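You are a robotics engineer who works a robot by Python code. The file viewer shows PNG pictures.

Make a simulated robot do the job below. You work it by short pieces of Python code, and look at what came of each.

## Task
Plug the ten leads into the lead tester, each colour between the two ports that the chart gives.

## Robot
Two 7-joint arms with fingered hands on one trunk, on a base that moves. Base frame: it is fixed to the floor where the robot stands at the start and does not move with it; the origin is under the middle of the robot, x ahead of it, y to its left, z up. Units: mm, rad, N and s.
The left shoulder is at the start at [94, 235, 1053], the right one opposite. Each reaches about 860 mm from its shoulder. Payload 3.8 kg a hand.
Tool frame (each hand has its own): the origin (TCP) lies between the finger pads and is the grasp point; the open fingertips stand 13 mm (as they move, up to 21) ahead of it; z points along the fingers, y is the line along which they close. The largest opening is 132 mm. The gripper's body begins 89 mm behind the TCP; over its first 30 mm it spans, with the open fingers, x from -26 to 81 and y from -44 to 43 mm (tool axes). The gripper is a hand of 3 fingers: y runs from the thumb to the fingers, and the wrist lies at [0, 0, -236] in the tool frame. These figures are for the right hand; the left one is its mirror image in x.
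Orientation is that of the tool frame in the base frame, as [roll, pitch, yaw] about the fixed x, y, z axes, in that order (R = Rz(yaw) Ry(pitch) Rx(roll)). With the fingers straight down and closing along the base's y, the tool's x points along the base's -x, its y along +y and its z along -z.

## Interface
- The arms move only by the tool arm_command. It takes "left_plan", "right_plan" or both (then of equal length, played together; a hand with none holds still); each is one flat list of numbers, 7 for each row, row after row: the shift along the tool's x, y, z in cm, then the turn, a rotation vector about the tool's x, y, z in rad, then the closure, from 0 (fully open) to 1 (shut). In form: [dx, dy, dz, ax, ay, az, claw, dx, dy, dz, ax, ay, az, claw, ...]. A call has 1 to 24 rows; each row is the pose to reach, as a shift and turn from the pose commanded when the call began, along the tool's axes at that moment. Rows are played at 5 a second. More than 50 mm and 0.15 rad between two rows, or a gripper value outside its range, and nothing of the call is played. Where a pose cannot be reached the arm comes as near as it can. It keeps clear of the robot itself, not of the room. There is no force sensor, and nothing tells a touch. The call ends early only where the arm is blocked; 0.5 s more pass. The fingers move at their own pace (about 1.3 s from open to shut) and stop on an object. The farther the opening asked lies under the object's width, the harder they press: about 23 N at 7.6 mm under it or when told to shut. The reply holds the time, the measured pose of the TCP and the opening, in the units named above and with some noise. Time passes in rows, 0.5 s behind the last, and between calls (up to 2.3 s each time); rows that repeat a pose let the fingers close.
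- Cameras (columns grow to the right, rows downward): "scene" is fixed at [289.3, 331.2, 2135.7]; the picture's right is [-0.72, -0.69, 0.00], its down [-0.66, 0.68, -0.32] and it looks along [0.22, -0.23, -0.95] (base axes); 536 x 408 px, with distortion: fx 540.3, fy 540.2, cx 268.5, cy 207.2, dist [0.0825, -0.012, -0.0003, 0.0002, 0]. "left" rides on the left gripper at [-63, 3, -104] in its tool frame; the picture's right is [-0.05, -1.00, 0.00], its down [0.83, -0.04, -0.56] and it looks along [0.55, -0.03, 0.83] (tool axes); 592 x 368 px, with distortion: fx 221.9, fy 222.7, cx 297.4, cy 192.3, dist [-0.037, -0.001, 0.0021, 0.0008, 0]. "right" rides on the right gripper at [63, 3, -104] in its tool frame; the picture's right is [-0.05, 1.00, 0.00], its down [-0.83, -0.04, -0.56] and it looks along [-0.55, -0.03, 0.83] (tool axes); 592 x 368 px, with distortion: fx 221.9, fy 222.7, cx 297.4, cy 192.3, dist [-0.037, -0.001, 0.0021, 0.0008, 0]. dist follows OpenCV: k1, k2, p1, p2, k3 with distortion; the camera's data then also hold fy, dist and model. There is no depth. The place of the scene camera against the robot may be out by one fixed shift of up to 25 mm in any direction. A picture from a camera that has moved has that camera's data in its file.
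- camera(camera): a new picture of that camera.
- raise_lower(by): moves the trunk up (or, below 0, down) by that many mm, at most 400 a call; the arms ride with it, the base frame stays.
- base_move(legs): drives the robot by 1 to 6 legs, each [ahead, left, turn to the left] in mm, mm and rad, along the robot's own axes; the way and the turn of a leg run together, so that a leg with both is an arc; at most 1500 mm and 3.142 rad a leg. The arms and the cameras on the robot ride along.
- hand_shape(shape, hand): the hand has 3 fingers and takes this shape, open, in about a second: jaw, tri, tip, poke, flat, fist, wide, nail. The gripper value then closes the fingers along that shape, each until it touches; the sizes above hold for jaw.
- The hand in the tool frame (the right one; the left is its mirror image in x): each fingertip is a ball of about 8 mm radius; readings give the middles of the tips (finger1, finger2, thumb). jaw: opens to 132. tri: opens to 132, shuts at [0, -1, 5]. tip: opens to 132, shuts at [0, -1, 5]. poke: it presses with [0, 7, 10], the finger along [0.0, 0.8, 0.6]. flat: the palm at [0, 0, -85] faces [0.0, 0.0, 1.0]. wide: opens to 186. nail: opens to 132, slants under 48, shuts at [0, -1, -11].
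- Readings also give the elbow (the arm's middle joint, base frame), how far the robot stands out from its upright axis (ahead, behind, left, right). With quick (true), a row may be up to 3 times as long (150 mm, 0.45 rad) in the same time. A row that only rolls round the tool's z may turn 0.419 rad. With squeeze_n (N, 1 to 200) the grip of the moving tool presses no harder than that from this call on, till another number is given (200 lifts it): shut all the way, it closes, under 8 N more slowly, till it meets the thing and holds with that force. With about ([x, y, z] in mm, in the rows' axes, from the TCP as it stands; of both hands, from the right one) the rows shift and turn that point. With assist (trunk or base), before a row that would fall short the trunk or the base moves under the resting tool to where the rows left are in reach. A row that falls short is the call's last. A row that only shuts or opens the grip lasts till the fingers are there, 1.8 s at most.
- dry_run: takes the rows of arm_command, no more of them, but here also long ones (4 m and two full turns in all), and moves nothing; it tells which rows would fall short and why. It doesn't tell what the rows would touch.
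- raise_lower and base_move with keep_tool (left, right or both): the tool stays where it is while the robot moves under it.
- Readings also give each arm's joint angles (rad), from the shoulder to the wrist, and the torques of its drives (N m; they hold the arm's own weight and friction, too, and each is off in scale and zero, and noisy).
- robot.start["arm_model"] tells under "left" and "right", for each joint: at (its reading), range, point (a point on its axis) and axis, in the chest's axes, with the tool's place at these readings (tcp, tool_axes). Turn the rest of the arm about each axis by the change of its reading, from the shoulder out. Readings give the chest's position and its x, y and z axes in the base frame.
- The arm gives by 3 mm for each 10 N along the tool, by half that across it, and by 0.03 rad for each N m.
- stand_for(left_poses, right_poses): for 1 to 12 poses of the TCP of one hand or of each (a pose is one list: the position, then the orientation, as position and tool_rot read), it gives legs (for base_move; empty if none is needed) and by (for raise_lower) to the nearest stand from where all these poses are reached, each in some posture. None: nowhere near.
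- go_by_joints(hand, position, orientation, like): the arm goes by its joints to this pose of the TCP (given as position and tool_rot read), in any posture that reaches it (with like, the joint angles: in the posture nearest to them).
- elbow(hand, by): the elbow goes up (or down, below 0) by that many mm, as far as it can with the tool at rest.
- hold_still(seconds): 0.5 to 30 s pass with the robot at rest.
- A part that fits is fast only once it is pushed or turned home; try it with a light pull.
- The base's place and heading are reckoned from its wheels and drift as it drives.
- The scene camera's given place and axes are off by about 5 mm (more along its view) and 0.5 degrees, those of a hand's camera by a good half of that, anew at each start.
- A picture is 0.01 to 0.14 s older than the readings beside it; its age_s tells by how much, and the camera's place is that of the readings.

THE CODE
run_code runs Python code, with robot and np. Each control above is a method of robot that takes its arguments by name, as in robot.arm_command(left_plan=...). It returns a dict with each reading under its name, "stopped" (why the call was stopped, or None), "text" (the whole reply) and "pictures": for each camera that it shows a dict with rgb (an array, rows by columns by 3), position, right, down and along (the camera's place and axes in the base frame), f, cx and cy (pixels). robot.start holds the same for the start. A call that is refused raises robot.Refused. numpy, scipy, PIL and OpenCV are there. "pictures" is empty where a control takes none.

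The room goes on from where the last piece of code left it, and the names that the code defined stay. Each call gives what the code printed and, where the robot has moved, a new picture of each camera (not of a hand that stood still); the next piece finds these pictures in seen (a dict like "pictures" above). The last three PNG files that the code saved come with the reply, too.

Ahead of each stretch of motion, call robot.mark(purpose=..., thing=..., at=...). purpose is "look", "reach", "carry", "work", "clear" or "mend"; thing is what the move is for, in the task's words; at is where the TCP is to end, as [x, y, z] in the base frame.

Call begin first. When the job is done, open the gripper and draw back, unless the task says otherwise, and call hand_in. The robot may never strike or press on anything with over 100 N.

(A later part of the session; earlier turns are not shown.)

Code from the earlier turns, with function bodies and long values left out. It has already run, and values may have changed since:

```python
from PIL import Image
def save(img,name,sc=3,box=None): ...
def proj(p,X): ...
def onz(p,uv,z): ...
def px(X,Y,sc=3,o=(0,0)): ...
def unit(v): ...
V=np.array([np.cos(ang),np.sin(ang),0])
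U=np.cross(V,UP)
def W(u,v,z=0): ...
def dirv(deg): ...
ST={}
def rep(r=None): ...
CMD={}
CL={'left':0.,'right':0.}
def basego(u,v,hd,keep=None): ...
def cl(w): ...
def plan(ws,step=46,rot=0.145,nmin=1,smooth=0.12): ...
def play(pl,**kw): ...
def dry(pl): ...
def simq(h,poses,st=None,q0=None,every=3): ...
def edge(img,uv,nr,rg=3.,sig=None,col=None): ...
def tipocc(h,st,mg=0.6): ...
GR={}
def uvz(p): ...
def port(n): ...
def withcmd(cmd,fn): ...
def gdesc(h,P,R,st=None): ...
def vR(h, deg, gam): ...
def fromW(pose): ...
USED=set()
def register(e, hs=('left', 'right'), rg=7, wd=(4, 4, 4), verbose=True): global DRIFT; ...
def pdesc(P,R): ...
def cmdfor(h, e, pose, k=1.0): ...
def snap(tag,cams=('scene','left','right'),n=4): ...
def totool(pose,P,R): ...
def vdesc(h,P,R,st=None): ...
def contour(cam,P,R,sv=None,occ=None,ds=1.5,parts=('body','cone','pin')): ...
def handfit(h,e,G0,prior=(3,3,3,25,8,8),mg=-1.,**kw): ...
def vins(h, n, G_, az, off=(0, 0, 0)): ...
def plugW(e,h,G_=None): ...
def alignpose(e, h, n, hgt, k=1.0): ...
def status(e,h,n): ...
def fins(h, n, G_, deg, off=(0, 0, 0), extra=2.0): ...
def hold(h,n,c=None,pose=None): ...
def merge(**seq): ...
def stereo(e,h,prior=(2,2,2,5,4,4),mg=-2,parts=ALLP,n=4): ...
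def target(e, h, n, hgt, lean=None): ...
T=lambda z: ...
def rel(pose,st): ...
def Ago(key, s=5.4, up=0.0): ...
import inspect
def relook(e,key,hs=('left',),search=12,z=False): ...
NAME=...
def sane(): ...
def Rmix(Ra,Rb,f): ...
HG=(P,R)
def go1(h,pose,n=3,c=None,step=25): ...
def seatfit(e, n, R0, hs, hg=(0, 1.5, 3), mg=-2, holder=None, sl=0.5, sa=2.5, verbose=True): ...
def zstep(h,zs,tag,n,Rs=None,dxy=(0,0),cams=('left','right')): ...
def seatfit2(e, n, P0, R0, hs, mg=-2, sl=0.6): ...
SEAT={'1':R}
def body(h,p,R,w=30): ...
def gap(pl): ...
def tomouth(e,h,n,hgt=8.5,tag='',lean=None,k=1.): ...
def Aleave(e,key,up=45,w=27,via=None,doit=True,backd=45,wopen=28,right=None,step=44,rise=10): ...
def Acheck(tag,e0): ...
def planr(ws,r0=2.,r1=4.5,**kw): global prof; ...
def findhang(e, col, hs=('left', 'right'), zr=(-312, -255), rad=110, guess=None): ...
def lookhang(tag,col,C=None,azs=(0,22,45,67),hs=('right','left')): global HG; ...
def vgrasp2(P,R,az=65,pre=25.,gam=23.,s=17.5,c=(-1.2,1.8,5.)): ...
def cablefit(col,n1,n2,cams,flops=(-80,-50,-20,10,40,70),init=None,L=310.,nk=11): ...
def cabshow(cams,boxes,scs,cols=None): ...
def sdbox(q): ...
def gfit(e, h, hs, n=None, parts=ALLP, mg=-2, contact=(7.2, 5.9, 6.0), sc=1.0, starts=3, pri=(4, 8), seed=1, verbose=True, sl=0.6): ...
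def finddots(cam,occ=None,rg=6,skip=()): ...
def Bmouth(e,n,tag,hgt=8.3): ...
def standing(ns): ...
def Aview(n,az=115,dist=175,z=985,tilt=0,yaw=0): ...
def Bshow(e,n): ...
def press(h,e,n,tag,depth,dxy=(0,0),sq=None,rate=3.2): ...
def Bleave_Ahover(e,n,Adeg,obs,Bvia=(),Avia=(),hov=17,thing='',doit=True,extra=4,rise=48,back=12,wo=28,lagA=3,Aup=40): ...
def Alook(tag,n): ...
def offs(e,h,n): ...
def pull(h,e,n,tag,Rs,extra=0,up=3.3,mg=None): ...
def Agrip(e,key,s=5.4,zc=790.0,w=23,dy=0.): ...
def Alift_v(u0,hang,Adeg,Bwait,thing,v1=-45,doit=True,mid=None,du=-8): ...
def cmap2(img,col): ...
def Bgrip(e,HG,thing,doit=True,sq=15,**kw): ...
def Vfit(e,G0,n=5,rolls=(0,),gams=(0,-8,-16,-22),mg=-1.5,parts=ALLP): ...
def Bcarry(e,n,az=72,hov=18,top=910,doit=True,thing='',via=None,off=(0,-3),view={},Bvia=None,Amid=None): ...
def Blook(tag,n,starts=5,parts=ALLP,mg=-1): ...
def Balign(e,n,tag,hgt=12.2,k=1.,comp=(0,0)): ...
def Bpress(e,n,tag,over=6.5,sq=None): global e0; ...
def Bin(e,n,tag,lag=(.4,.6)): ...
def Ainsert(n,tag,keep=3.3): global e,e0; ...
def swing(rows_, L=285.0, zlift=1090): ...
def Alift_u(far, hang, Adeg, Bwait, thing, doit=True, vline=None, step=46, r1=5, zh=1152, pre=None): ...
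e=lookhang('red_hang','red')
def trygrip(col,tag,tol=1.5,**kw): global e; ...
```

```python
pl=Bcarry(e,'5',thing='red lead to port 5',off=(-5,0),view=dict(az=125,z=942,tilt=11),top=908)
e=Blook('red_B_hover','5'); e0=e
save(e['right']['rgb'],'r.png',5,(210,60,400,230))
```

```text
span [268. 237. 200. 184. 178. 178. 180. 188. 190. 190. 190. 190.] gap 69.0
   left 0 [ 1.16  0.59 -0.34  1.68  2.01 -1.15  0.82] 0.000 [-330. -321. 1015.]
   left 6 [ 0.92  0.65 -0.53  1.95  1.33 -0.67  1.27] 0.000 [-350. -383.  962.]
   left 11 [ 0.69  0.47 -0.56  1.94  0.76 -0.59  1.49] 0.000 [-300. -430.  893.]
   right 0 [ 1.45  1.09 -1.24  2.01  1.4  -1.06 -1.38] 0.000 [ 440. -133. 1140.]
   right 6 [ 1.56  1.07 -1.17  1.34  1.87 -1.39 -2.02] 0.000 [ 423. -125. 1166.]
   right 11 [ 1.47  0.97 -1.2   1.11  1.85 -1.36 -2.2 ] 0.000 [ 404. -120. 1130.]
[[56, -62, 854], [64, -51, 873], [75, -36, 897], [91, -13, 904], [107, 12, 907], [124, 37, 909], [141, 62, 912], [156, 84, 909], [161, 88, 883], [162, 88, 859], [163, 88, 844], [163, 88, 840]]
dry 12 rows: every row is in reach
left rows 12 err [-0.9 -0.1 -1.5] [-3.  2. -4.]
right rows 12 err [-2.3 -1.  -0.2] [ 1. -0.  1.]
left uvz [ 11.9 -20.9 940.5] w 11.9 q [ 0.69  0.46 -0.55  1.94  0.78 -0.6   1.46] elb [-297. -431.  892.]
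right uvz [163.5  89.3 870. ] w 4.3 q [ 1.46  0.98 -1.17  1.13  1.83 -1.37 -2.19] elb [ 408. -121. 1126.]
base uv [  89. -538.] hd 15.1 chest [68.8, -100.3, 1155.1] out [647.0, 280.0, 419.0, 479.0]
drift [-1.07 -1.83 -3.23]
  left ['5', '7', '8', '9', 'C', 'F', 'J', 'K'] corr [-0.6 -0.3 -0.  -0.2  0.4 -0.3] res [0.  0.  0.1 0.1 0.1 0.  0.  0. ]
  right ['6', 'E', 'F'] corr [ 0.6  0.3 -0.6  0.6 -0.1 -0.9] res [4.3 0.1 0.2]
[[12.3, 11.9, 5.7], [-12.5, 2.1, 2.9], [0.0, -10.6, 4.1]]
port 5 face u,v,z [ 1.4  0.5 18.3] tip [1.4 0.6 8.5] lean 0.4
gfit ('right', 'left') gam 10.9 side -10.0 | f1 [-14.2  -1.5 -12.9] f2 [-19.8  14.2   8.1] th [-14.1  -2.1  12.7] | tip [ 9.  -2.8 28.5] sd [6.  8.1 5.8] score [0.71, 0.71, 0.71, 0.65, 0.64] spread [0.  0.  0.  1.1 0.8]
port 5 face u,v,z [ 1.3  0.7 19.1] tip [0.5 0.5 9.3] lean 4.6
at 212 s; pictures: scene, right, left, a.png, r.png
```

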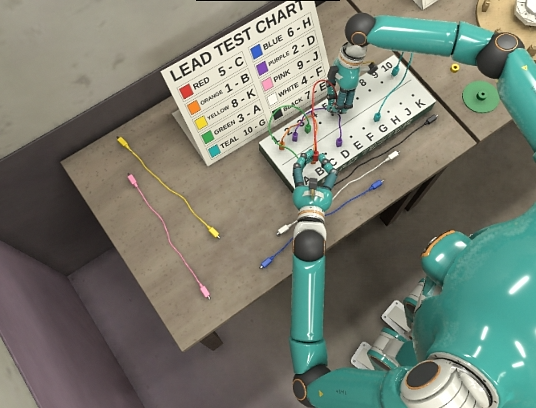

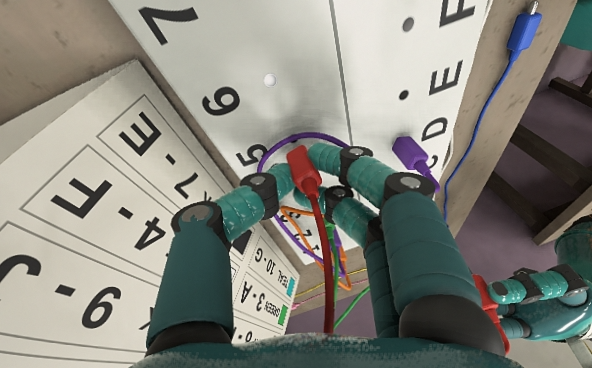

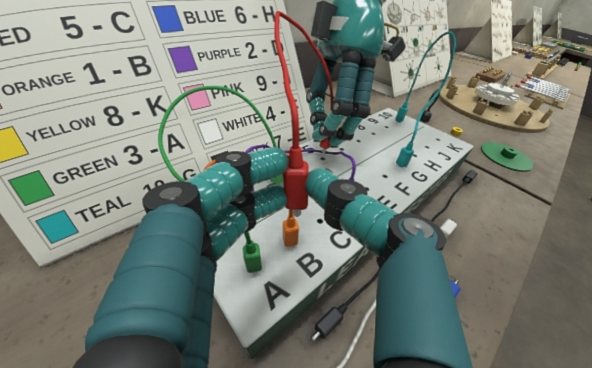

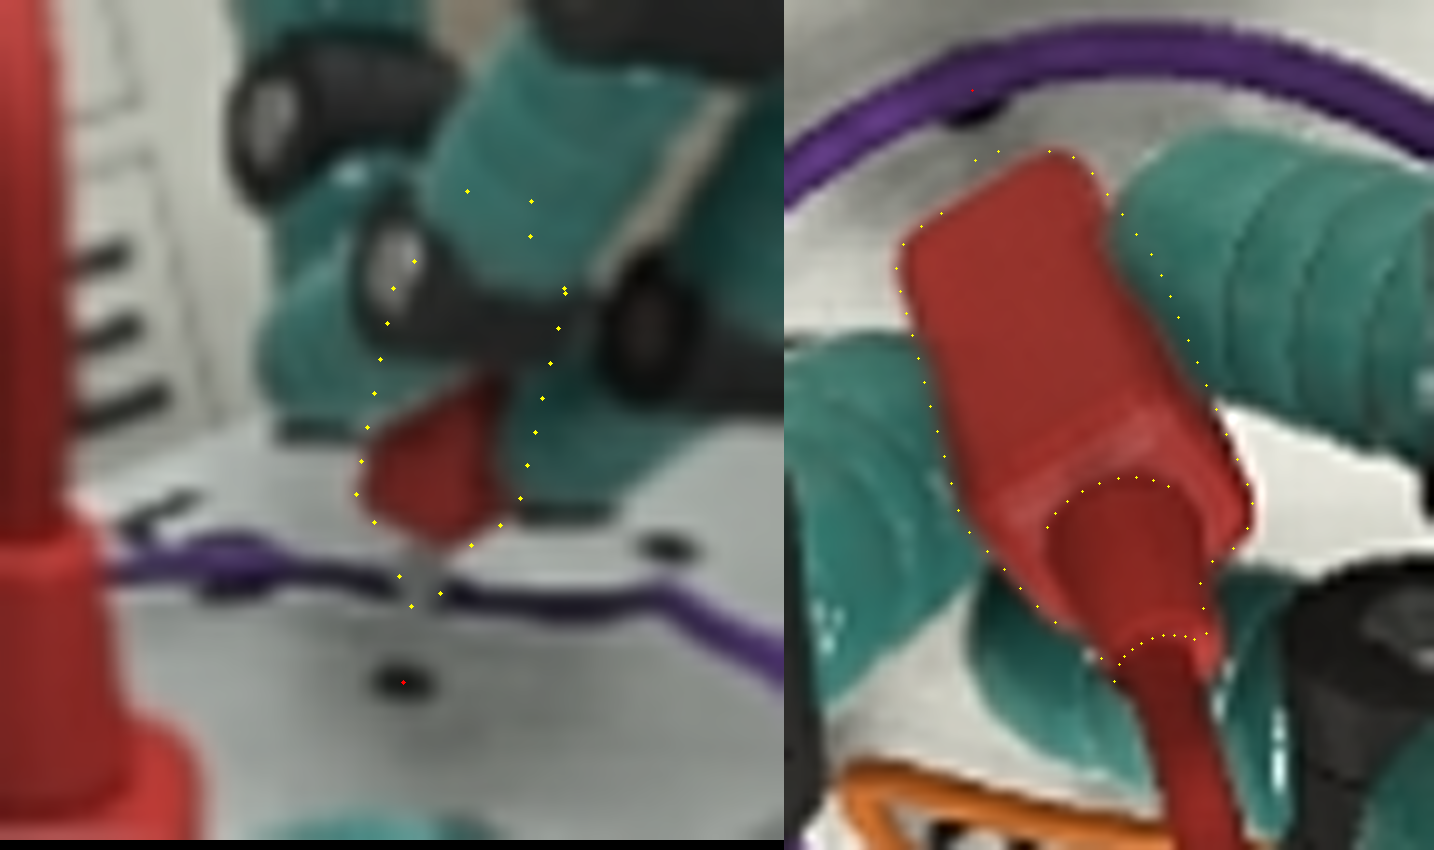

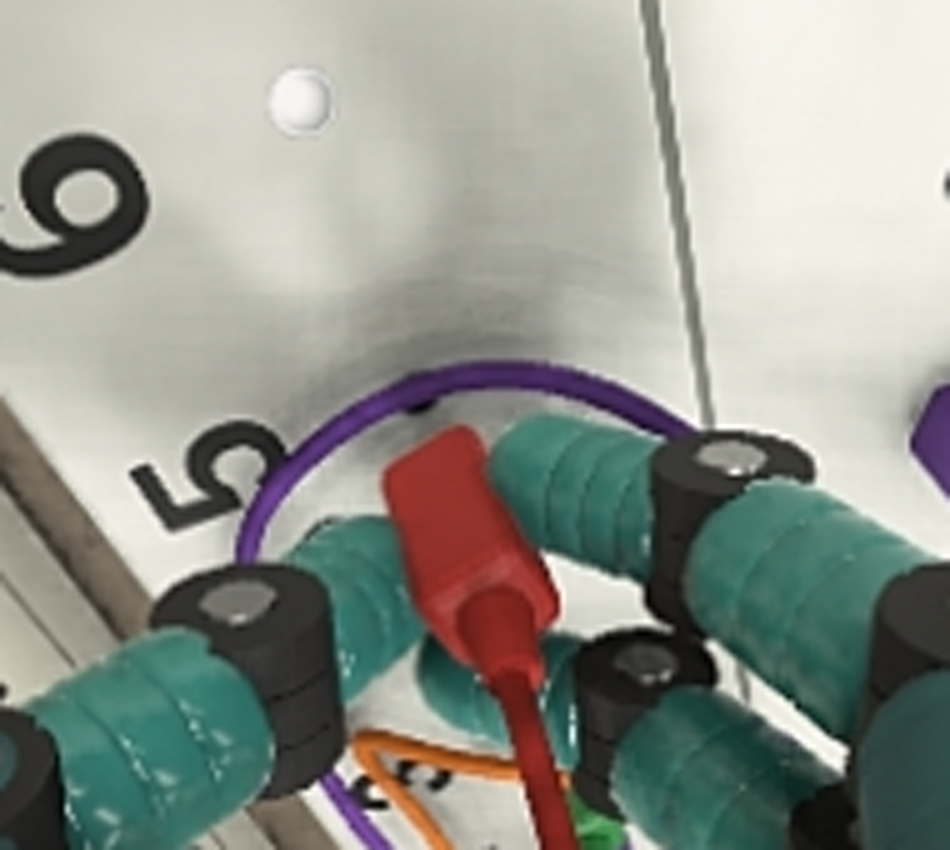

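```python
src=inspect.getsource(finddots).replace("and ch[dist<=.8].max()<35:","and ch[dist<=.8].max()<35 and np.median(Pp[dist<=0])<.72*bg:"); exec(src)
register(e); gfit(e,'right',('right','left'),mg=-1,starts=4,sc=1.3); status(e,'right','5')
cr,cl_=e['cam']['right'],e['cam']['left']
q=proj(cl_,port('5'))[0].round().astype(int); o0=(q[0]-28,q[1]-48)
Lp=np.array([px(x,y,14,o0) for x,y in [(110,572),(180,565),(250,560),(320,575),(390,590),(450,598),(520,606),(590,606),(660,600),(720,635),(780,670)]])
tt=np.linspace(0,10,400); Lc=np.c_[np.interp(tt,range(11),Lp[:,0]),np.interp(tt,range(11),Lp[:,1])]
for x,y in [(250,530),(290,470),(350,418),(415,386),(490,375),(560,380),(620,398)]:
    uvr=px(x,y,5,(210,60)); zs=np.arange(830,860,.25); X=np.array([onz(cr,uvr,z)[0] for z in zs]); d=np.linalg.norm(proj(cl_,X)[:,None]-Lc[None],axis=2).min(1); i=d.argmin()
    dd=X[i]-port('5'); print((x,y),np.round([dd@U,dd@V,dd[2]],1),'dist %.1f'%np.hypot(dd[0],dd[1]),d[i].round(2))
print(pdesc(*plugW(e,'right')))
```

```text
drift [-1.01 -1.73 -2.46]
  left ['5', '7', '8', '9', 'C', 'F', 'J', 'K'] corr [-0.5 -0.4  0.  -0.1  0.3 -0.9] res [0.  0.  0.  0.1 0.1 0.  0.  0. ]
  right ['E', 'F'] corr [ 0.5  0.4 -0.5  0.1 -0.6  0.2] res [0.1 0.1]
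gfit ('right', 'left') gam 10.8 side -9.9 | f1 [-14.1  -1.4 -12.9] f2 [-19.7  14.2   8.2] th [-14.1  -2.1  12.8] | tip [ 9.  -2.7 28.4] sd [6.  8.2 5.9] score [0.72, 0.72, 0.72, 0.72] spread [0.  0.  0.1 0. ]
port 5 face u,v,z [ 1.1  0.6 19.3] tip [0.3 0.4 9.5] lean 4.7
(250, 530) [-9.9 30.1  1.4] dist 31.7 0.04
(290, 470) [-0.8 20.2  3.9] dist 20.2 0.06
(350, 418) [4.1 9.5 4.9] dist 10.4 0.04
(415, 386) [ 6.9 -0.1  7.7] dist 6.9 0.05
(490, 375) [ 7.2 -9.4 11.9] dist 11.9 0.05
(560, 380) [  6.  -17.1  16.7] dist 18.1 0.08
(620, 398) [  3.8 -22.9  21.4] dist 23.2 0.05
face [166.2  85.3 849.3] lean 4.7 to 104, face az 13.5
at 212 s; pictures: none, as the robot has not moved
```

```python
t=alignpose(e,'right','5',12.6); d=dirv(-75)
robot.mark(purpose='carry',thing='red plug into port 5, past the purple cable',at=[float(x) for x in t[0]])
play({'right':[(t[0]+[0,0,1.5],t[1],1.),(t[0]+9*d,t[1],1.),(t[0]+20*d,t[1],1.),(t[0]+10*d+[0,0,1.5],t[1],1.),(t[0]+[0,0,2.5],t[1],1.),(t[0],t[1],1.)]})
e=Blook('red_B_al','5',starts=3)
save(e['right']['rgb'],'r.png',5,(210,60,400,230))
```

```text
right rows 6 err [-1.1  1.  -0.1] [-1.  0.  3.]
drift [-1.4  -2.41 -3.26]
  left ['5', '7', '8', '9', 'C', 'F', 'J', 'K'] corr [-0.3  0.3 -0.  -0.5  0.5 -1.2] res [0.1 0.1 0.1 0.1 0.  0.  0.  0. ]
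  right ['E', 'F'] corr [ 0.3 -0.4 -0.2  0.1 -0.3  0.5] res [0. 0.]
[[12.0, 11.0, 5.6], [-12.0, 1.4, 3.2], [0.0, -10.6, 4.1]]
port 5 face u,v,z [-0.5 -0.1 13. ] tip [-0.5 -0.1  3.2] lean 0.1
gfit ('right', 'left') gam 11.5 side -10.1 | f1 [-14.4  -1.8 -12. ] f2 [-19.7  13.1   8.5] th [-14.4  -2.5  12.7] | tip [ 9.1 -2.7 28.8] sd [5.1 7.3 5.8] score [0.7, 0.7, 0.7] spread [0.  0.3 0.2]
port 5 face u,v,z [-0.7 -0.1 12.7] tip [-0.5 -0.1  2.9] lean 0.8
at 213 s; pictures: scene, right, a.png, r.png
```

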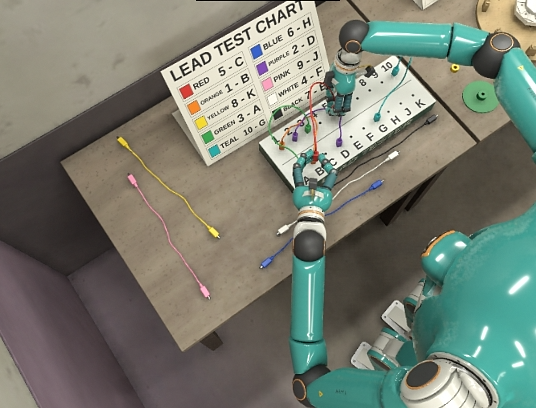

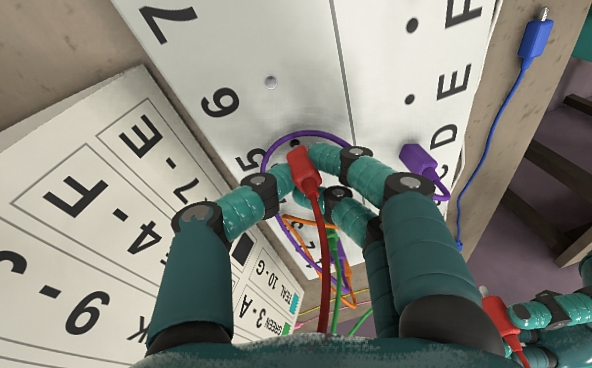

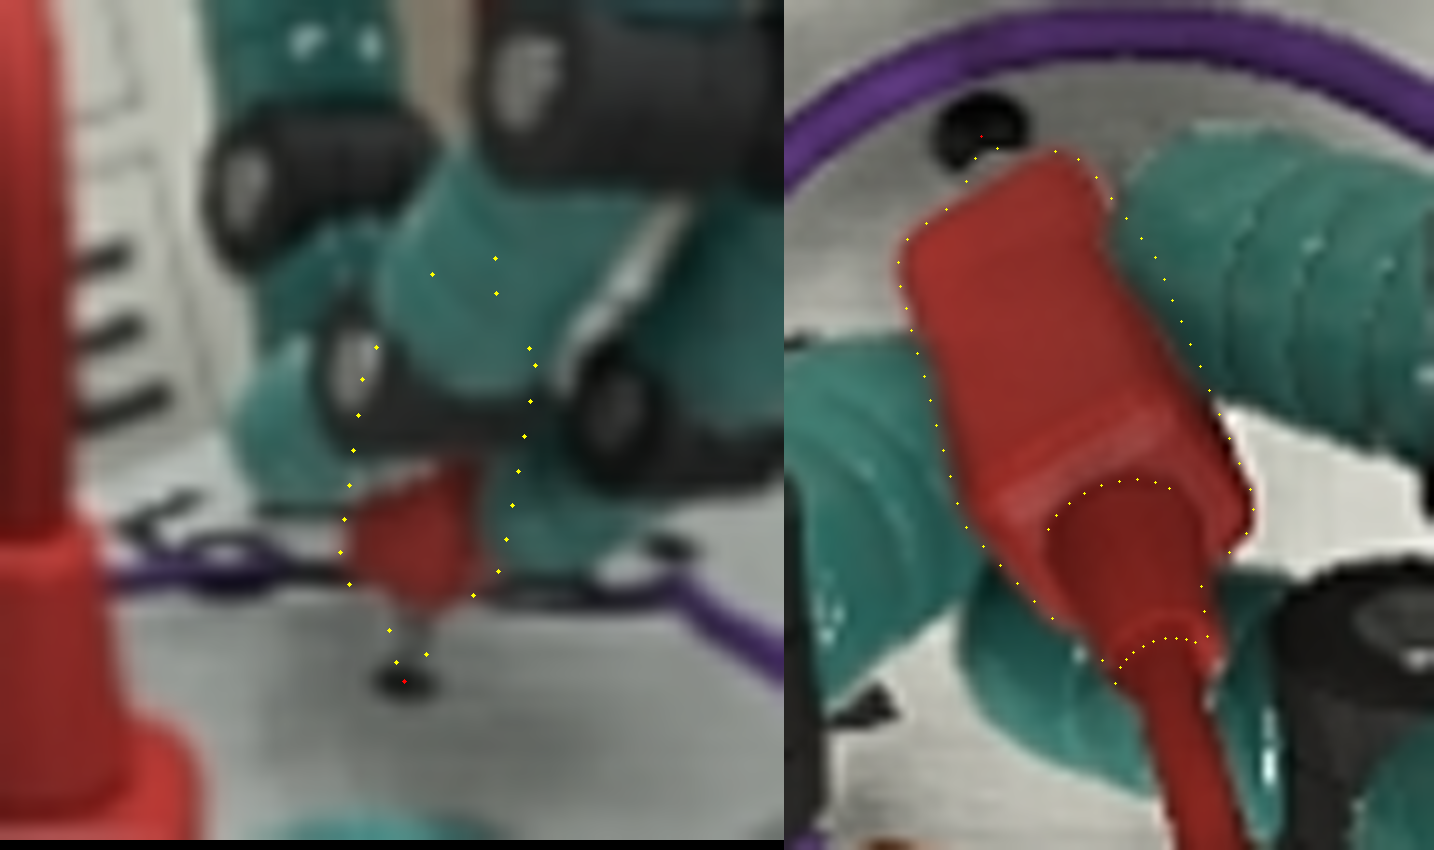

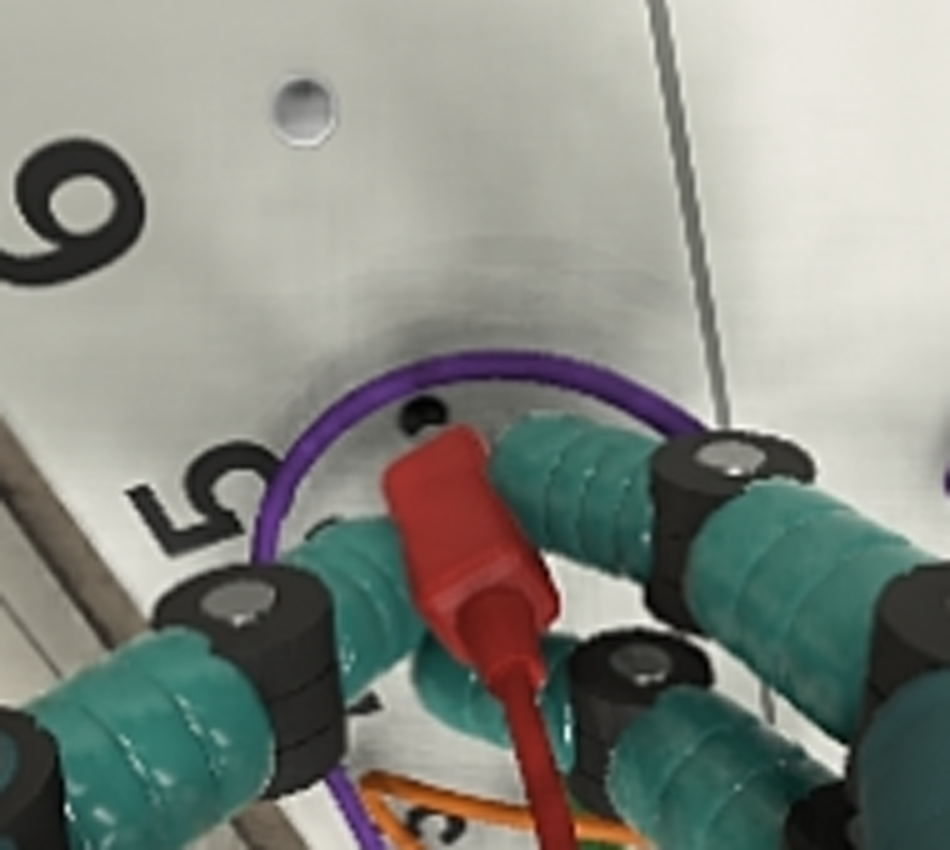

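```python
def Binsert(n,tag,lag=(.2,.3)):
    global e,e0
    ea=e; e=Bin(e,n,tag+'_in',lag); o,hg=offs(e,'right',n)
    if o[2]>-1.2: print('not in'); return False
    e0=ea; Rs=plugW(e,'right')[1]
    e=press('right',e,n,tag+'_press',hg+6.7,(-o[0]*.5,-o[1]*.5))
    P,R,im=seatfit(e,n,Rs,('right','left'),hg=(0,2,4,7),mg=-1); GR['right']=totool(e['W']['right'],P,R); Bshow(e,n); SEAT[n]=R
    if P[2]-port(n)[2]>.9: print('not flush'); return False
    e=pull('right',e,n,tag+'_pull',R,extra=1.5,up=3.5,mg=-1)
    if e['hgt']<.8: USED.add(n); return True
print(Binsert('5','red_B'))
```

```text
right rows 2 err [-0.2 -0.1  0.7] [-1.  0.  3.]
force [-1.3 -0.4  1.9]
port 5 face u,v,z [0.3 0.9 7.9] tip [ 0.4  0.9 -1.9] lean 0.8
gfit ('right', 'left') gam 11.4 side -9.1 | f1 [-13.9  -1.9 -11.9] f2 [-19.4  13.2   8.5] th [-14.3  -2.5  12.9] | tip [ 9.1 -2.1 28.6] sd [5.  7.4 6. ] score [0.71, 0.7, 0.7] spread [0.  0.1 0.1]
port 5 face u,v,z [0.2 0.5 8.2] tip [ 0.3  0.3 -1.5] lean 1.1
right rows 5 err [-0.6 -0.2  6.8] [-1. -2.  3.]
red_B_press cmd z 842.3 z 848.3 force [-2.  -0.8  9.2] [[12.0, 13.2, 6.4], [-11.9, 0.9, 1.6], [0.3, -9.1, 2.1]]
port 5 face u,v,z [-0.3  0.4 -1.7] tip [ -0.2   0.3 -11.5] lean 1.0
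seat 5 ('right', 'left') height 0.5 +-0.6 others [np.float64(0.5), np.float64(5.1), np.float64(0.6)] play [ 0.1 -0.1] lean [ 0.7 -2.1] roll -3.3
right rows 3 err [ 0.6 -0.  -2.9] [-3.  2.  2.]
red_B_pull cmd z 851.8 z 849.0 force [ 0.5  0.9 -3.9] w 3.8
port 5 face u,v,z [0.3 0.1 1.3] tip [ 0.1  0.4 -8.5] lean 2.0
seat 5 ('right', 'left') height 0.3 +-0.6 others [np.float64(0.3)] play [ 0.1 -0. ] lean [ 0.7 -1.7] roll -1.7
True
at 216 s; pictures: scene, right, a.png
```

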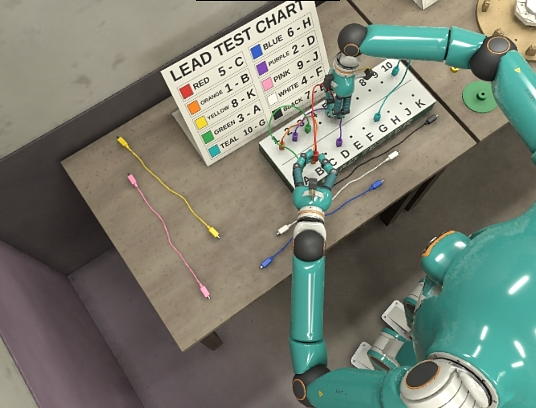

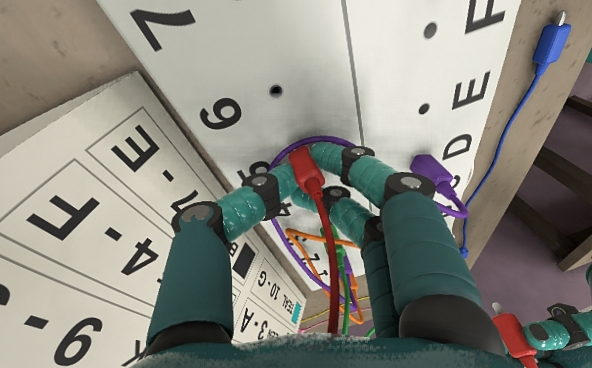

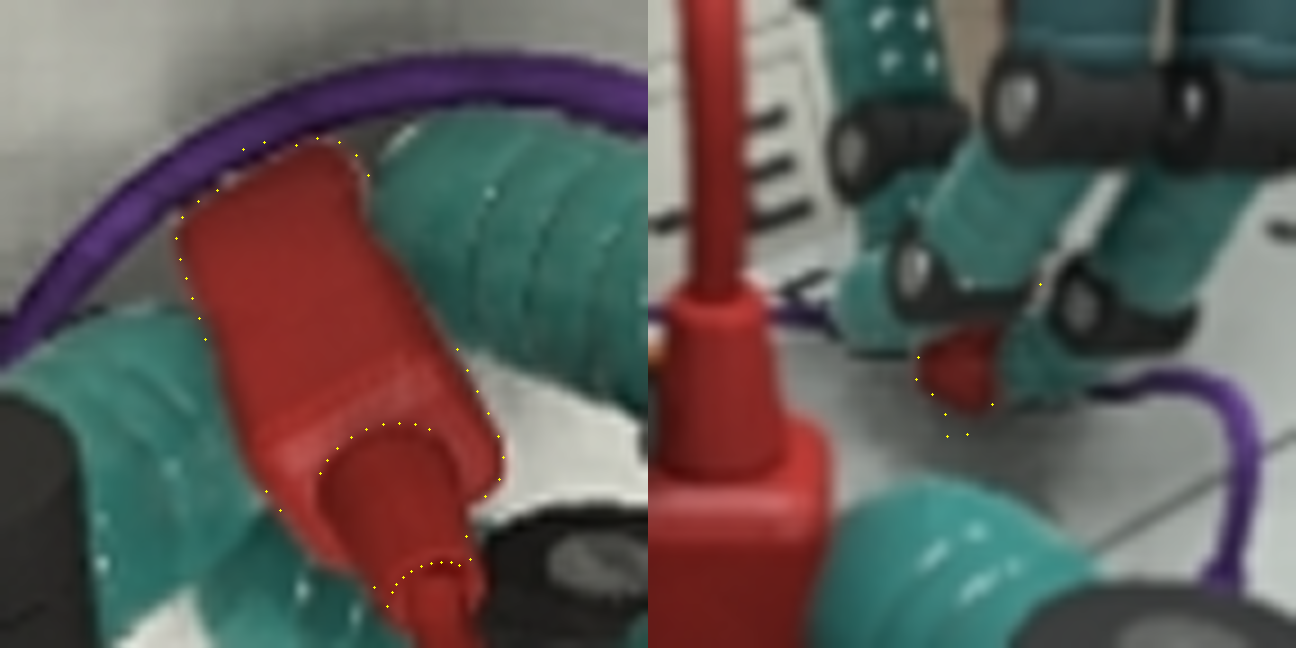

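```python
GR['left'],im=handfit('left',e,GR['left'],mg=-2,prior=(2,2,2,6,4,4),spread=(1,1,1,3,2,2),n=6); print(gdesc('left',*GR['left'],e['st']))
def Aroom(n,degs,opens=(None,24)):
    for d in degs:
        p,R=fins('left',n,GR['left'],d,(0,0,0),3); o=[]
        for w in opens:
            st=dict(ST)
            if w: st['left_fingertips']=[[-12,w/2+8,5],[12,w/2+8,5],[0,-w/2-9,4]]
            S=[(p+R@c,r) for c,r in tipocc('left',st,0)]
            o.append([round(min(np.linalg.norm((c-port(k))[:2])-r-8 for c,r in S),1) for k in sorted(USED) if 0<np.linalg.norm(port(k)-port(n))<90 and k.isalpha()])
        print(d,np.array(o).tolist())
Aroom('C',(-12,-8,-4,0,4,8))
pl=Bleave_Ahover(e,'C',-2,(W(215,-85,918),vR('right',56,30)),Bvia=[W(195,15,940)],Avia=[W(62,-28,925)],thing='red lead to port C',rise=58,back=10,lagA=3,Aup=35,doit=False)
```

```text
left gam -88.3 side -3.9 | f1 [-32.1 -10.9   3. ] f2 [ -8.1 -12.5   4. ] th [-18.5  13.9   3.8] | tip [28.8 -2.8  9. ] {'rms': 0.63, 'n': 146, 'sd': array([0.35, 0.06, 0.47, 0.55, 0.33, 0.12]), 'score': [0.71, 0.7, 0.69, 0.69], 'tipspread': array([0. , 0.8, 0.7, 0.6])}
tilt 1.7 yaw 3.9 roll 3.2 | f1 [-32.1 -10.9   3. ] f2 [ -8.1 -12.5   4. ] th [-18.5  13.9   3.8] | tip [28.8 -2.8  9. ]
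-12 [[28.9, -5.3, 12.1], [23.1, -11.2, 7.0]]
-8 [[32.1, -3.1, 9.9], [24.7, -8.3, 5.7]]
-4 [[34.7, -0.9, 7.7], [26.7, -5.5, 3.9]]
0 [[37.1, 1.3, 5.5], [28.9, -2.7, 1.4]]
4 [[39.1, 3.6, 3.3], [31.3, 0.1, -1.2]]
8 [[41.2, 5.9, 1.1], [33.8, 2.9, -3.8]]
gap [126. 126. 124. 124. 122. 113. 101.  80.  65.  63.  63.  67.  70.]
   left 0 [ 0.69  0.46 -0.54  1.95  0.76 -0.61  1.47] 0.000 [-297. -431.  888.]
   left 6 [ 0.58  0.26 -0.52  1.99  0.41 -0.69  1.56] 0.000 [-235. -453.  855.]
   left 12 [ 0.26 -0.4  -0.5   1.59 -1.04 -0.38  2.15] 0.000 [ -19. -519.  858.]
   right 0 [ 1.48  0.94 -1.23  1.13  1.77 -1.36 -2.14] 0.000 [ 395. -115. 1123.]
   right 6 [ 1.42  1.41 -1.13  1.86  1.74 -1.15 -1.69] 0.000 [ 517. -180. 1183.]
   right 12 [ 1.22  1.72 -1.15  2.42  1.31 -0.78 -1.13] 0.000 [ 577. -257. 1214.]
A [[17, -21, 940], [32, -23, 935], [52, -26, 928], [65, -22, 920], [71, -11, 911], [76, -1, 898], [77, 0, 876], [77, 0, 867]]
B [[161, 90, 858], [166, 89, 885], [174, 75, 912], [185, 45, 927], [195, 13, 937], [202, -22, 932], [209, -57, 924], [214, -78, 920], [215, -85, 918]]
dry 13 rows: every row is in reach
at 216 s; pictures: scene
```

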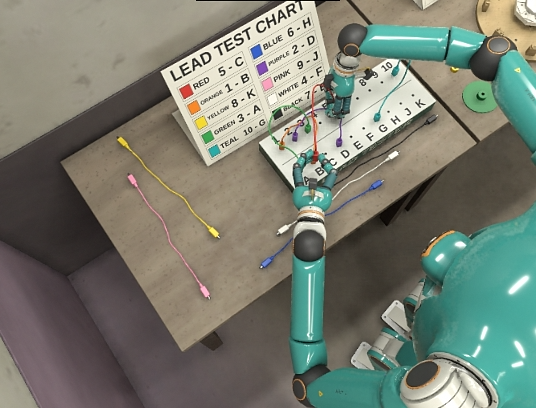

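```python
def Bleave(obs,Bvia=(),rise=58,back=10,wo=28,thing='',doit=True):
    p,Rc=CMD['right']; p=p+[0,0,-2.5]; first=[(p,Rc,1.),(p,Rc,cl(wo))]; xh=unit(Rc[:,0]*[1,1,0]); CLs=CL['right']; CL['right']=cl(wo)
    wb=[(p+xh*back+[0,0,rise],Rc,cl(wo))]+[(q,Rmix(Rc,obs[1],(i+1)/(len(Bvia)+1)),cl(32)) for i,q in enumerate(Bvia)]+[(obs[0],obs[1],cl(36))]
    rb=withcmd({'right':(p,Rc)},lambda:plan({'right':wb},step=38,smooth=.09))['right']; CL['right']=CLs; pl={'right':first+rb}
    print('gap',gap(pl).min()); simq('right',pl['right'],every=30)
    if dry(pl) and doit:
        robot.mark(purpose='clear',thing=thing,at=[float(x) for x in obs[0]]); play(pl)
    return pl
pl=Bleave((W(218,-80,918),vR('right',58,30)),[W(197,15,940)],thing='red plug in port 5')
robot.mark(purpose='carry',thing='red lead to port C',at=[float(x) for x in fins('left','C',GR['left'],3.5,(0,0,17),3)[0]])
r=basego(290,-539,15,keep='both'); print(r['stopped'],r['text'][:200]); rep()
e=snap('red_stand'); register(e,rg=9,wd=(8,8,8))
```

```text
gap 119.0
   right 0 [ 1.48  0.94 -1.23  1.13  1.77 -1.36 -2.14] 0.000 [ 395. -115. 1123.]
   right 10 [ 1.21  1.73 -1.14  2.38  1.36 -0.76 -1.23] 0.000 [ 578. -259. 1214.]
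dry 11 rows: every row is in reach
right rows 11 err [-2.  -1.2  1.6] [1. 2. 2.]
None time: 224.2
left_position: [582.5, -119.7, 940.8]
left_tool_rot: [-3.126, 1.379, 2.261]
left_width: 12.0
left_shape: jaw
left_fingertips: [[-12.2, 11.1, 5.3], [11.9, 11.1, 5.2], [-0.3, -14.5, 3.5]]
le
left uvz [  8.8 -21.  940.8] w 12.0 q [ 0.62  0.89 -0.38  1.76  1.85 -0.52  0.67] elb [-204. -489.  964.]
right uvz [216.3 -81.9 917.7] w 34.6 q [ 1.45  1.   -1.18  2.17  1.09 -1.18 -0.77] elb [ 615. -126. 1128.]
base uv [ 290. -535.] hd 15.1 chest [30.5, -295.9, 1156.2] out [602.0, 280.0, 547.0, 484.0]
drift [-2.78 -5.43 -2.72]
  left ['7', '8', '9', 'C', 'F', 'J', 'K'] corr [-0.2  0.5  0.5 -2.1 -0.1 -2.4] res [0.1 0.1 0.1 0.1 0.  0.1 0.1]
  right ['6', '7', '8', '9', 'C', 'E', 'F', 'H', 'J'] corr [ 0.2 -0.6  0.1  0.1  0.8  1.3] res [0.1 0.1 0.  0.1 0.1 0.1 0.  0.1 0.1]
at 224 s; pictures: scene, right, left
```

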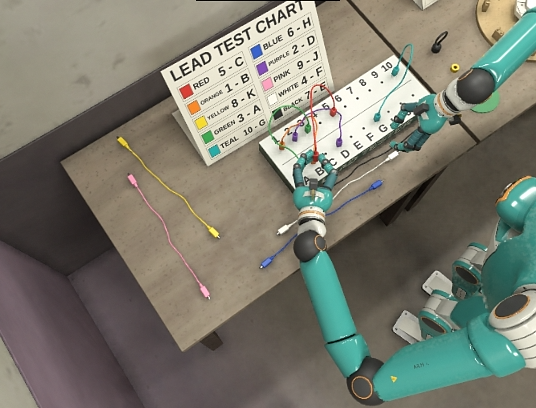

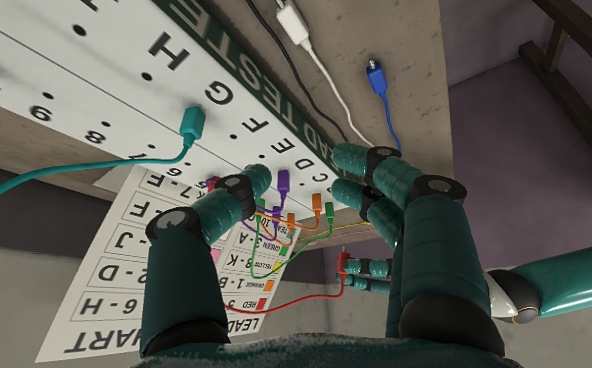

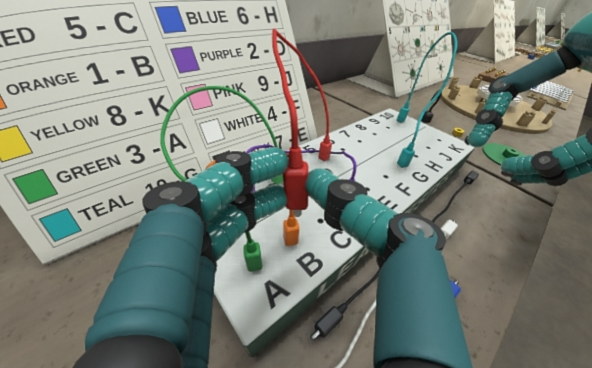

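```python
def Ahover(e,n,Adeg,Avia,thing,hov=17,extra=3,last=(0,-22,18),doit=True):
    Ah=cmdfor('left',e,fins('left',n,GR['left'],Adeg,(0,0,hov),extra),k=0); pa,Ra=CMD['left']
    wa=[(q,Rmix(Ra,Ah[1],f)) for f,q in Avia]+[(Ah[0]+last[0]*U+last[1]*V+[0,0,last[2]],Ah[1]),Ah]
    pl=plan({'left':wa},step=32,smooth=.1); print('gap',gap(pl).min()); simq('left',pl['left'],every=4); print([uvz(x[0]).round().astype(int).tolist() for x in pl['left']])
    if dry(pl) and doit:
        robot.mark(purpose='carry',thing=thing,at=[float(x) for x in Ah[0]]); play(pl); rep()
    return pl
pl=Ahover(e,'C',3.5,[(.7,W(62,-35,918))],'red lead to port C')
e=Alook('red_A_hover','C'); e0=e
```

```text
gap 63.0
   left 0 [ 0.61  0.91 -0.41  1.79  1.78 -0.45  0.74] 0.000 [-211. -492.  965.]
   left 4 [ 0.33  0.29 -0.26  2.08  0.26 -0.59  1.57] 0.000 [ -45. -537.  841.]
   left 8 [ 0.27 -0.15 -0.18  1.82 -0.23 -0.36  1.56] 0.000 [  97. -529.  833.]
[[12, -22, 940], [21, -25, 936], [34, -28, 930], [46, -31, 925], [58, -34, 919], [67, -30, 905], [73, -21, 886], [74, -6, 872], [74, 0, 867]]
dry 9 rows: every row is in reach
left rows 9 err [0.6 0.3 2. ] [ 5.  3. -5.]
left uvz [ 73.7   0.4 868.8] w 12.7 q [ 0.28 -0.11 -0.21  1.83 -0.29 -0.38  1.66] elb [  86. -528.  829.]
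right uvz [216.7 -82.1 918.1] w 34.6 q [ 1.45  1.   -1.18  2.17  1.09 -1.18 -0.77] elb [ 614. -122. 1128.]
base uv [ 290. -535.] hd 15.1 chest [30.3, -296.3, 1156.1] out [593.0, 280.0, 307.0, 484.0]
drift [-1.9  -5.75 -2.11]
  left ['4', '6', '7', '8', '9', 'C', 'F'] corr [ 0.4  0.2 -1.3  0.4 -1.4 -0.4] res [0.1 0.  0.1 0.1 0.  0.2 0.2]
  right ['6', '7', '8', '9', 'E', 'F', 'H', 'J'] corr [-0.3 -0.2 -0.4 -0.3  1.7  1. ] res [0.  0.1 0.  0.1 0.  0.  0.  0.1]
left gam -87.5 side -5.7 | f1 [-32.  -10.9  -0. ] f2 [ -7.9 -12.    2.1] th [-17.7  13.3   2.9] | tip [28.3 -3.9  7.3] {'rms': 0.52, 'n': 140, 'sd': array([0.45, 0.08, 0.67, 0.49, 0.38, 0.1 ]), 'score': [0.68, 0.68, 0.68, 0.68], 'tipspread': array([0. , 1.1, 1.1, 1.2])}
port C face u,v,z [ 1.6 -0.  18. ] tip [ 1.9 -0.4  8.3] lean 2.8
{'rms': 0.53, 'n': 173, 'sd': array([0.16, 0.05, 0.23, 0.38, 0.21, 0.1 ]), 'score': [0.71, 0.71, 0.71, 0.68], 'tipspread': array([0. , 0.1, 0.1, 0.2])}
port C face u,v,z [ 1.6  0.5 17.5] tip [ 1.9 -0.   7.7] lean 3.7
tilt 1.5 yaw 5.7 roll -0.4 | f1 [-32.6 -10.9   1.3] f2 [ -8.4 -11.9   3. ] th [-18.2  13.4   3.6] | tip [28.8 -3.9  7.8]
at 227 s; pictures: scene, left, a.png
```

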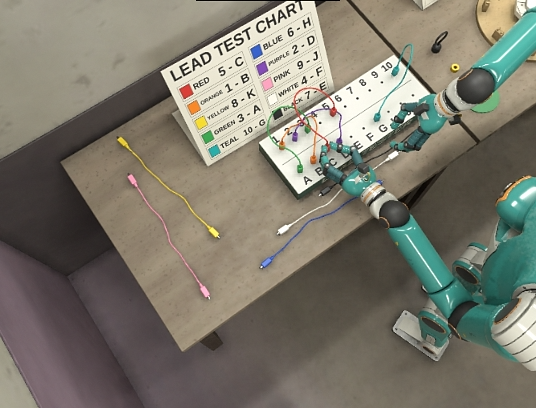

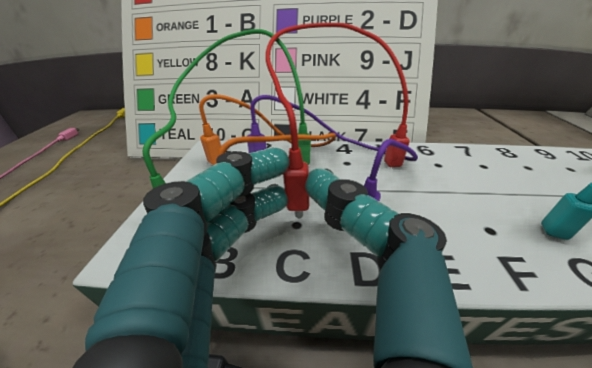

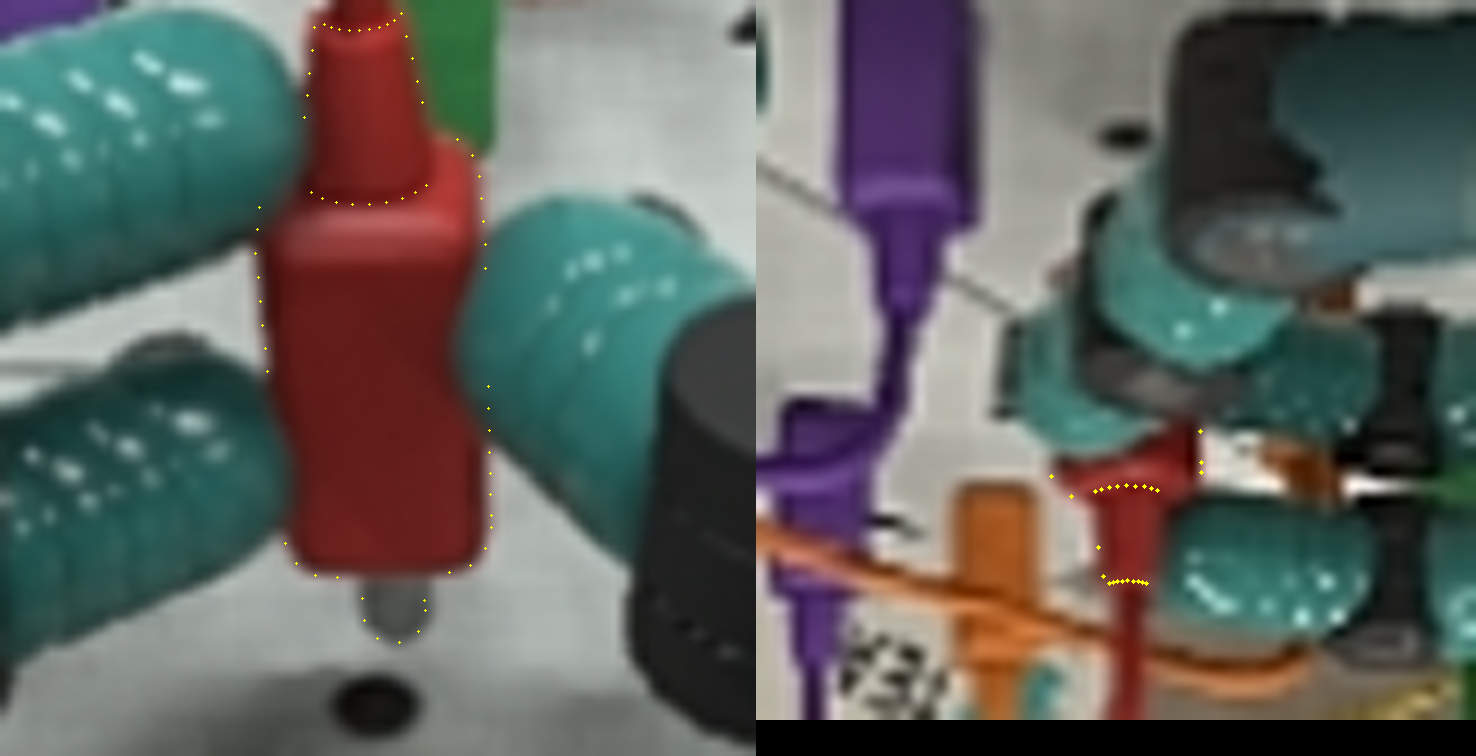

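```python
print(Ainsert('C','red_A'))
```

```text
left rows 2 err [-0.2  1.  -1.6] [ 5.  3. -6.]
force [ 1.4 -0.  -0.9]
port C face u,v,z [-1.1  0.3  9.8] tip [-0.8 -0.3  0. ] lean 3.7
{'rms': 0.56, 'n': 173, 'sd': array([0.16, 0.05, 0.22, 0.41, 0.21, 0.1 ]), 'score': [0.71, 0.68], 'tipspread': array([0. , 0.2])}
port C face u,v,z [-0.8  0.5  9.3] tip [-0.2  0.  -0.4] lean 4.3
left rows 6 err [0.  0.1 6. ] [ 4. -9. -7.]
red_A_press cmd z 844.2 z 850.6 force [-1.8  1.4  9.8] [[-12.4, 10.9, 3.9], [12.5, 11.5, 3.7], [0.4, -13.9, 2.1]]
port C face u,v,z [ 0.  -0.   0.3] tip [ 0.6 -0.4 -9.5] lean 3.9
seat C ('left', 'right') height 6.4 +-0.4 others [np.float64(1.9), np.float64(1.8), np.float64(1.7)] play [-0.1  0. ] lean [ 0.2 -2.1] roll -5.7
not flush
False
at 229 s; pictures: scene, left, b.png, a.png
```

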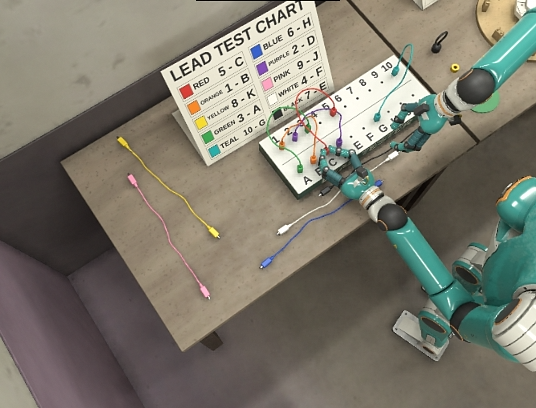

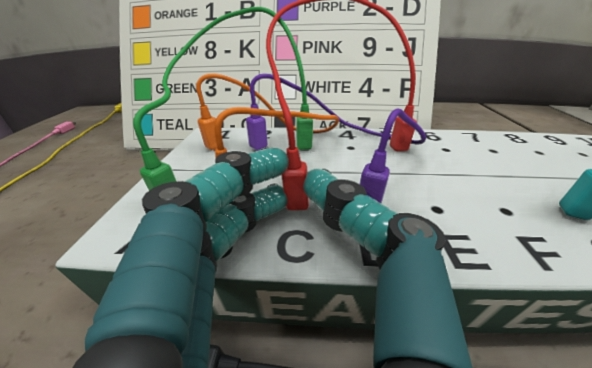

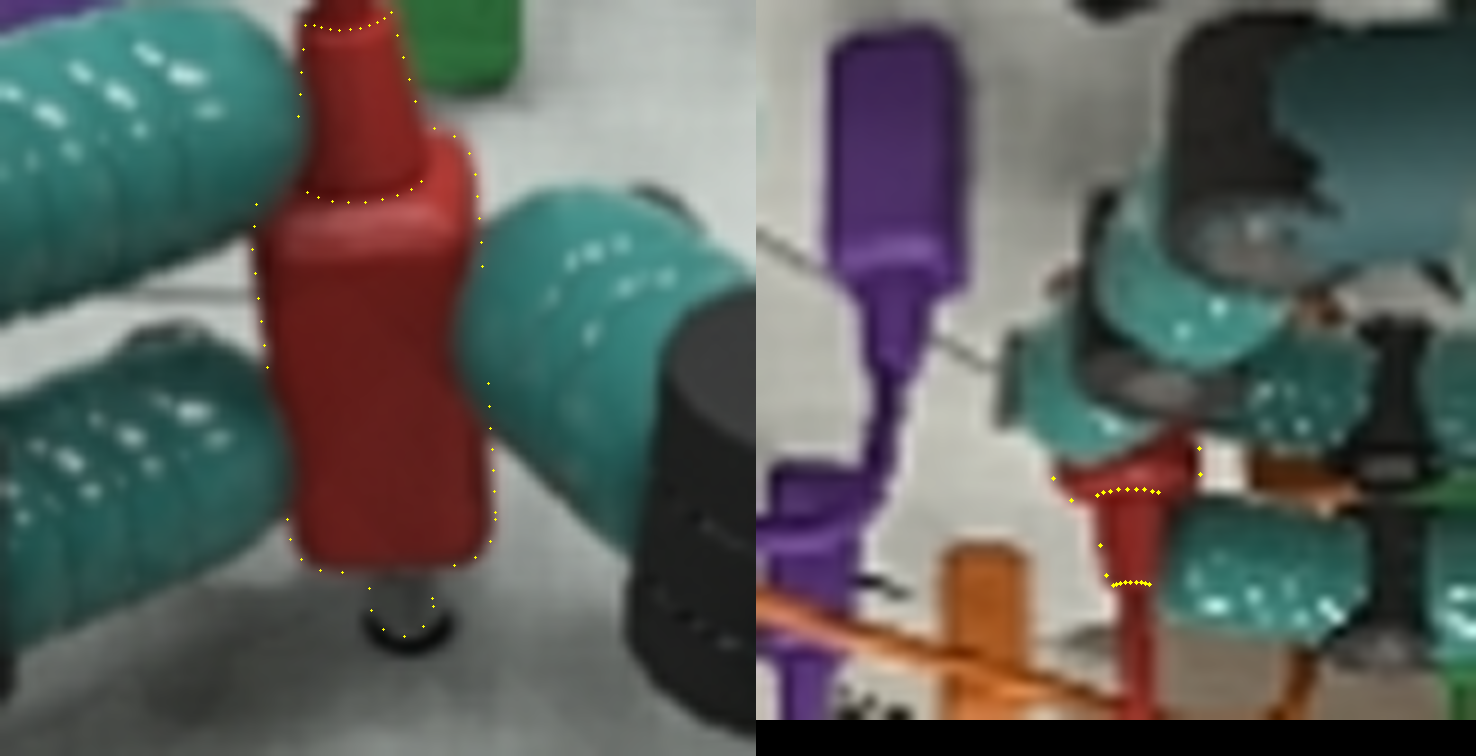

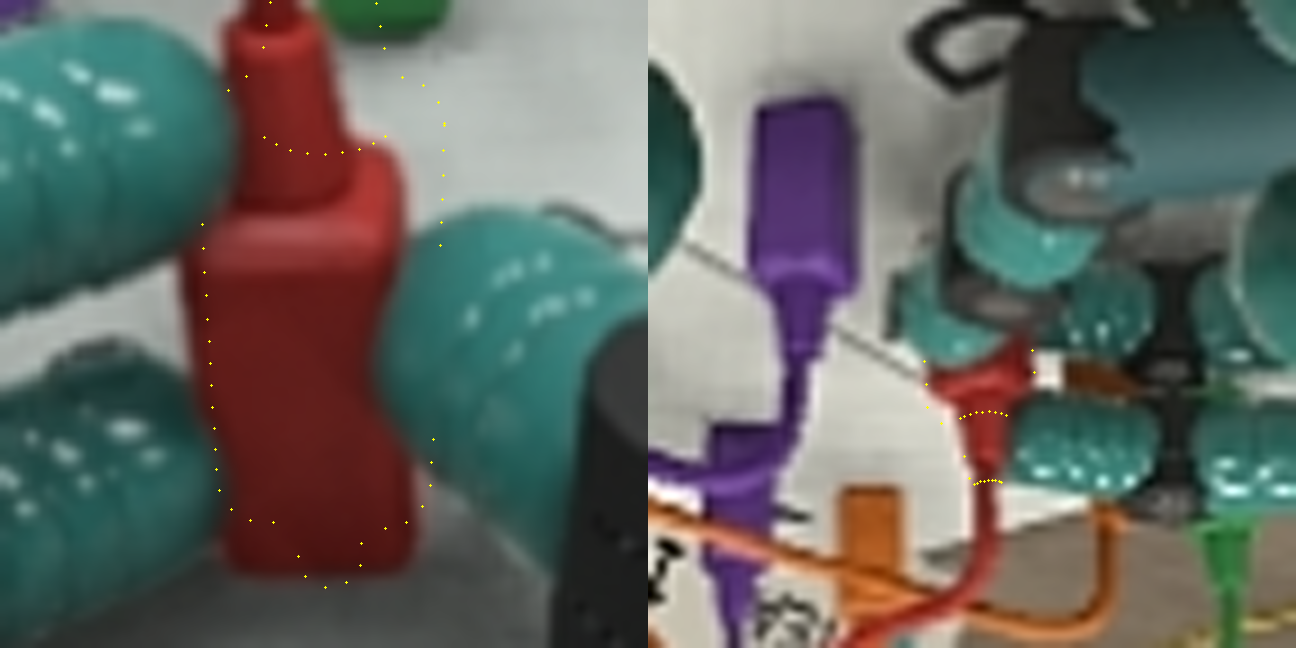

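```python
src=inspect.getsource(seatfit).replace("Rup=rv(np.cross(R0[:,0],-UP))@R0","l0=np.degrees(np.cross(-UP,R0[:,0])); Rup=rv(np.cross(R0[:,0],-UP))@R0").replace("x=np.array([0,0,h0,0,0,0.])","x=np.array([0,0,h0,l0[0],l0[1],0.])")
src=src.replace("out.append((np.mean(s.fun**2),x,","out.append((-fitscore(cams,occs,*ap(x),parts),x,")
def fitscore(cams,occs,P,R,parts):
    s_=0; nn=0
    for cam,occ in zip(cams,occs):
        B_,q,nr,w=contour(cam,P,R,occ=occ,parts=parts,ds=1.)
        if len(q): o,s=edge(cam['rgb'],q,nr,1.5,col=1); s_+=(np.exp(-o**2/.5)*np.clip(s/12,0,1)*w).sum(); nn+=w.sum()
    return s_/max(nn,1)
src=src.replace("'roll',x[5].round(1))","'roll',x[5].round(1),'score %.2f'%-out[0][0])"); exec(src)
P,R,im=seatfit(e,'C',plugW(e,'left')[1],('left','right'),hg=(0,2,4),sa=6); Image.fromarray(im).save('a.png'); print(pdesc(P,R)); print(gdesc('left',*totool(e['W']['left'],P,R),e['st']))
```

```text
seat C ('left', 'right') height 1.3 +-0.3 others [np.float64(1.3), np.float64(1.2)] play [-0.5  0.1] lean [-2.9  1.4] roll -0.3 score 0.68
face [ 79.7   5.1 831.4] lean 3.2 to -104, face az 3.3
tilt 3.2 yaw 7.1 roll -0.3 | f1 [-32.6  -9.6   2.1] f2 [ -8.  -13.3   3.7] th [-16.9  13.4   4.8] | tip [28.3 -3.9  8.4]
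at 229 s; pictures: a.png
```

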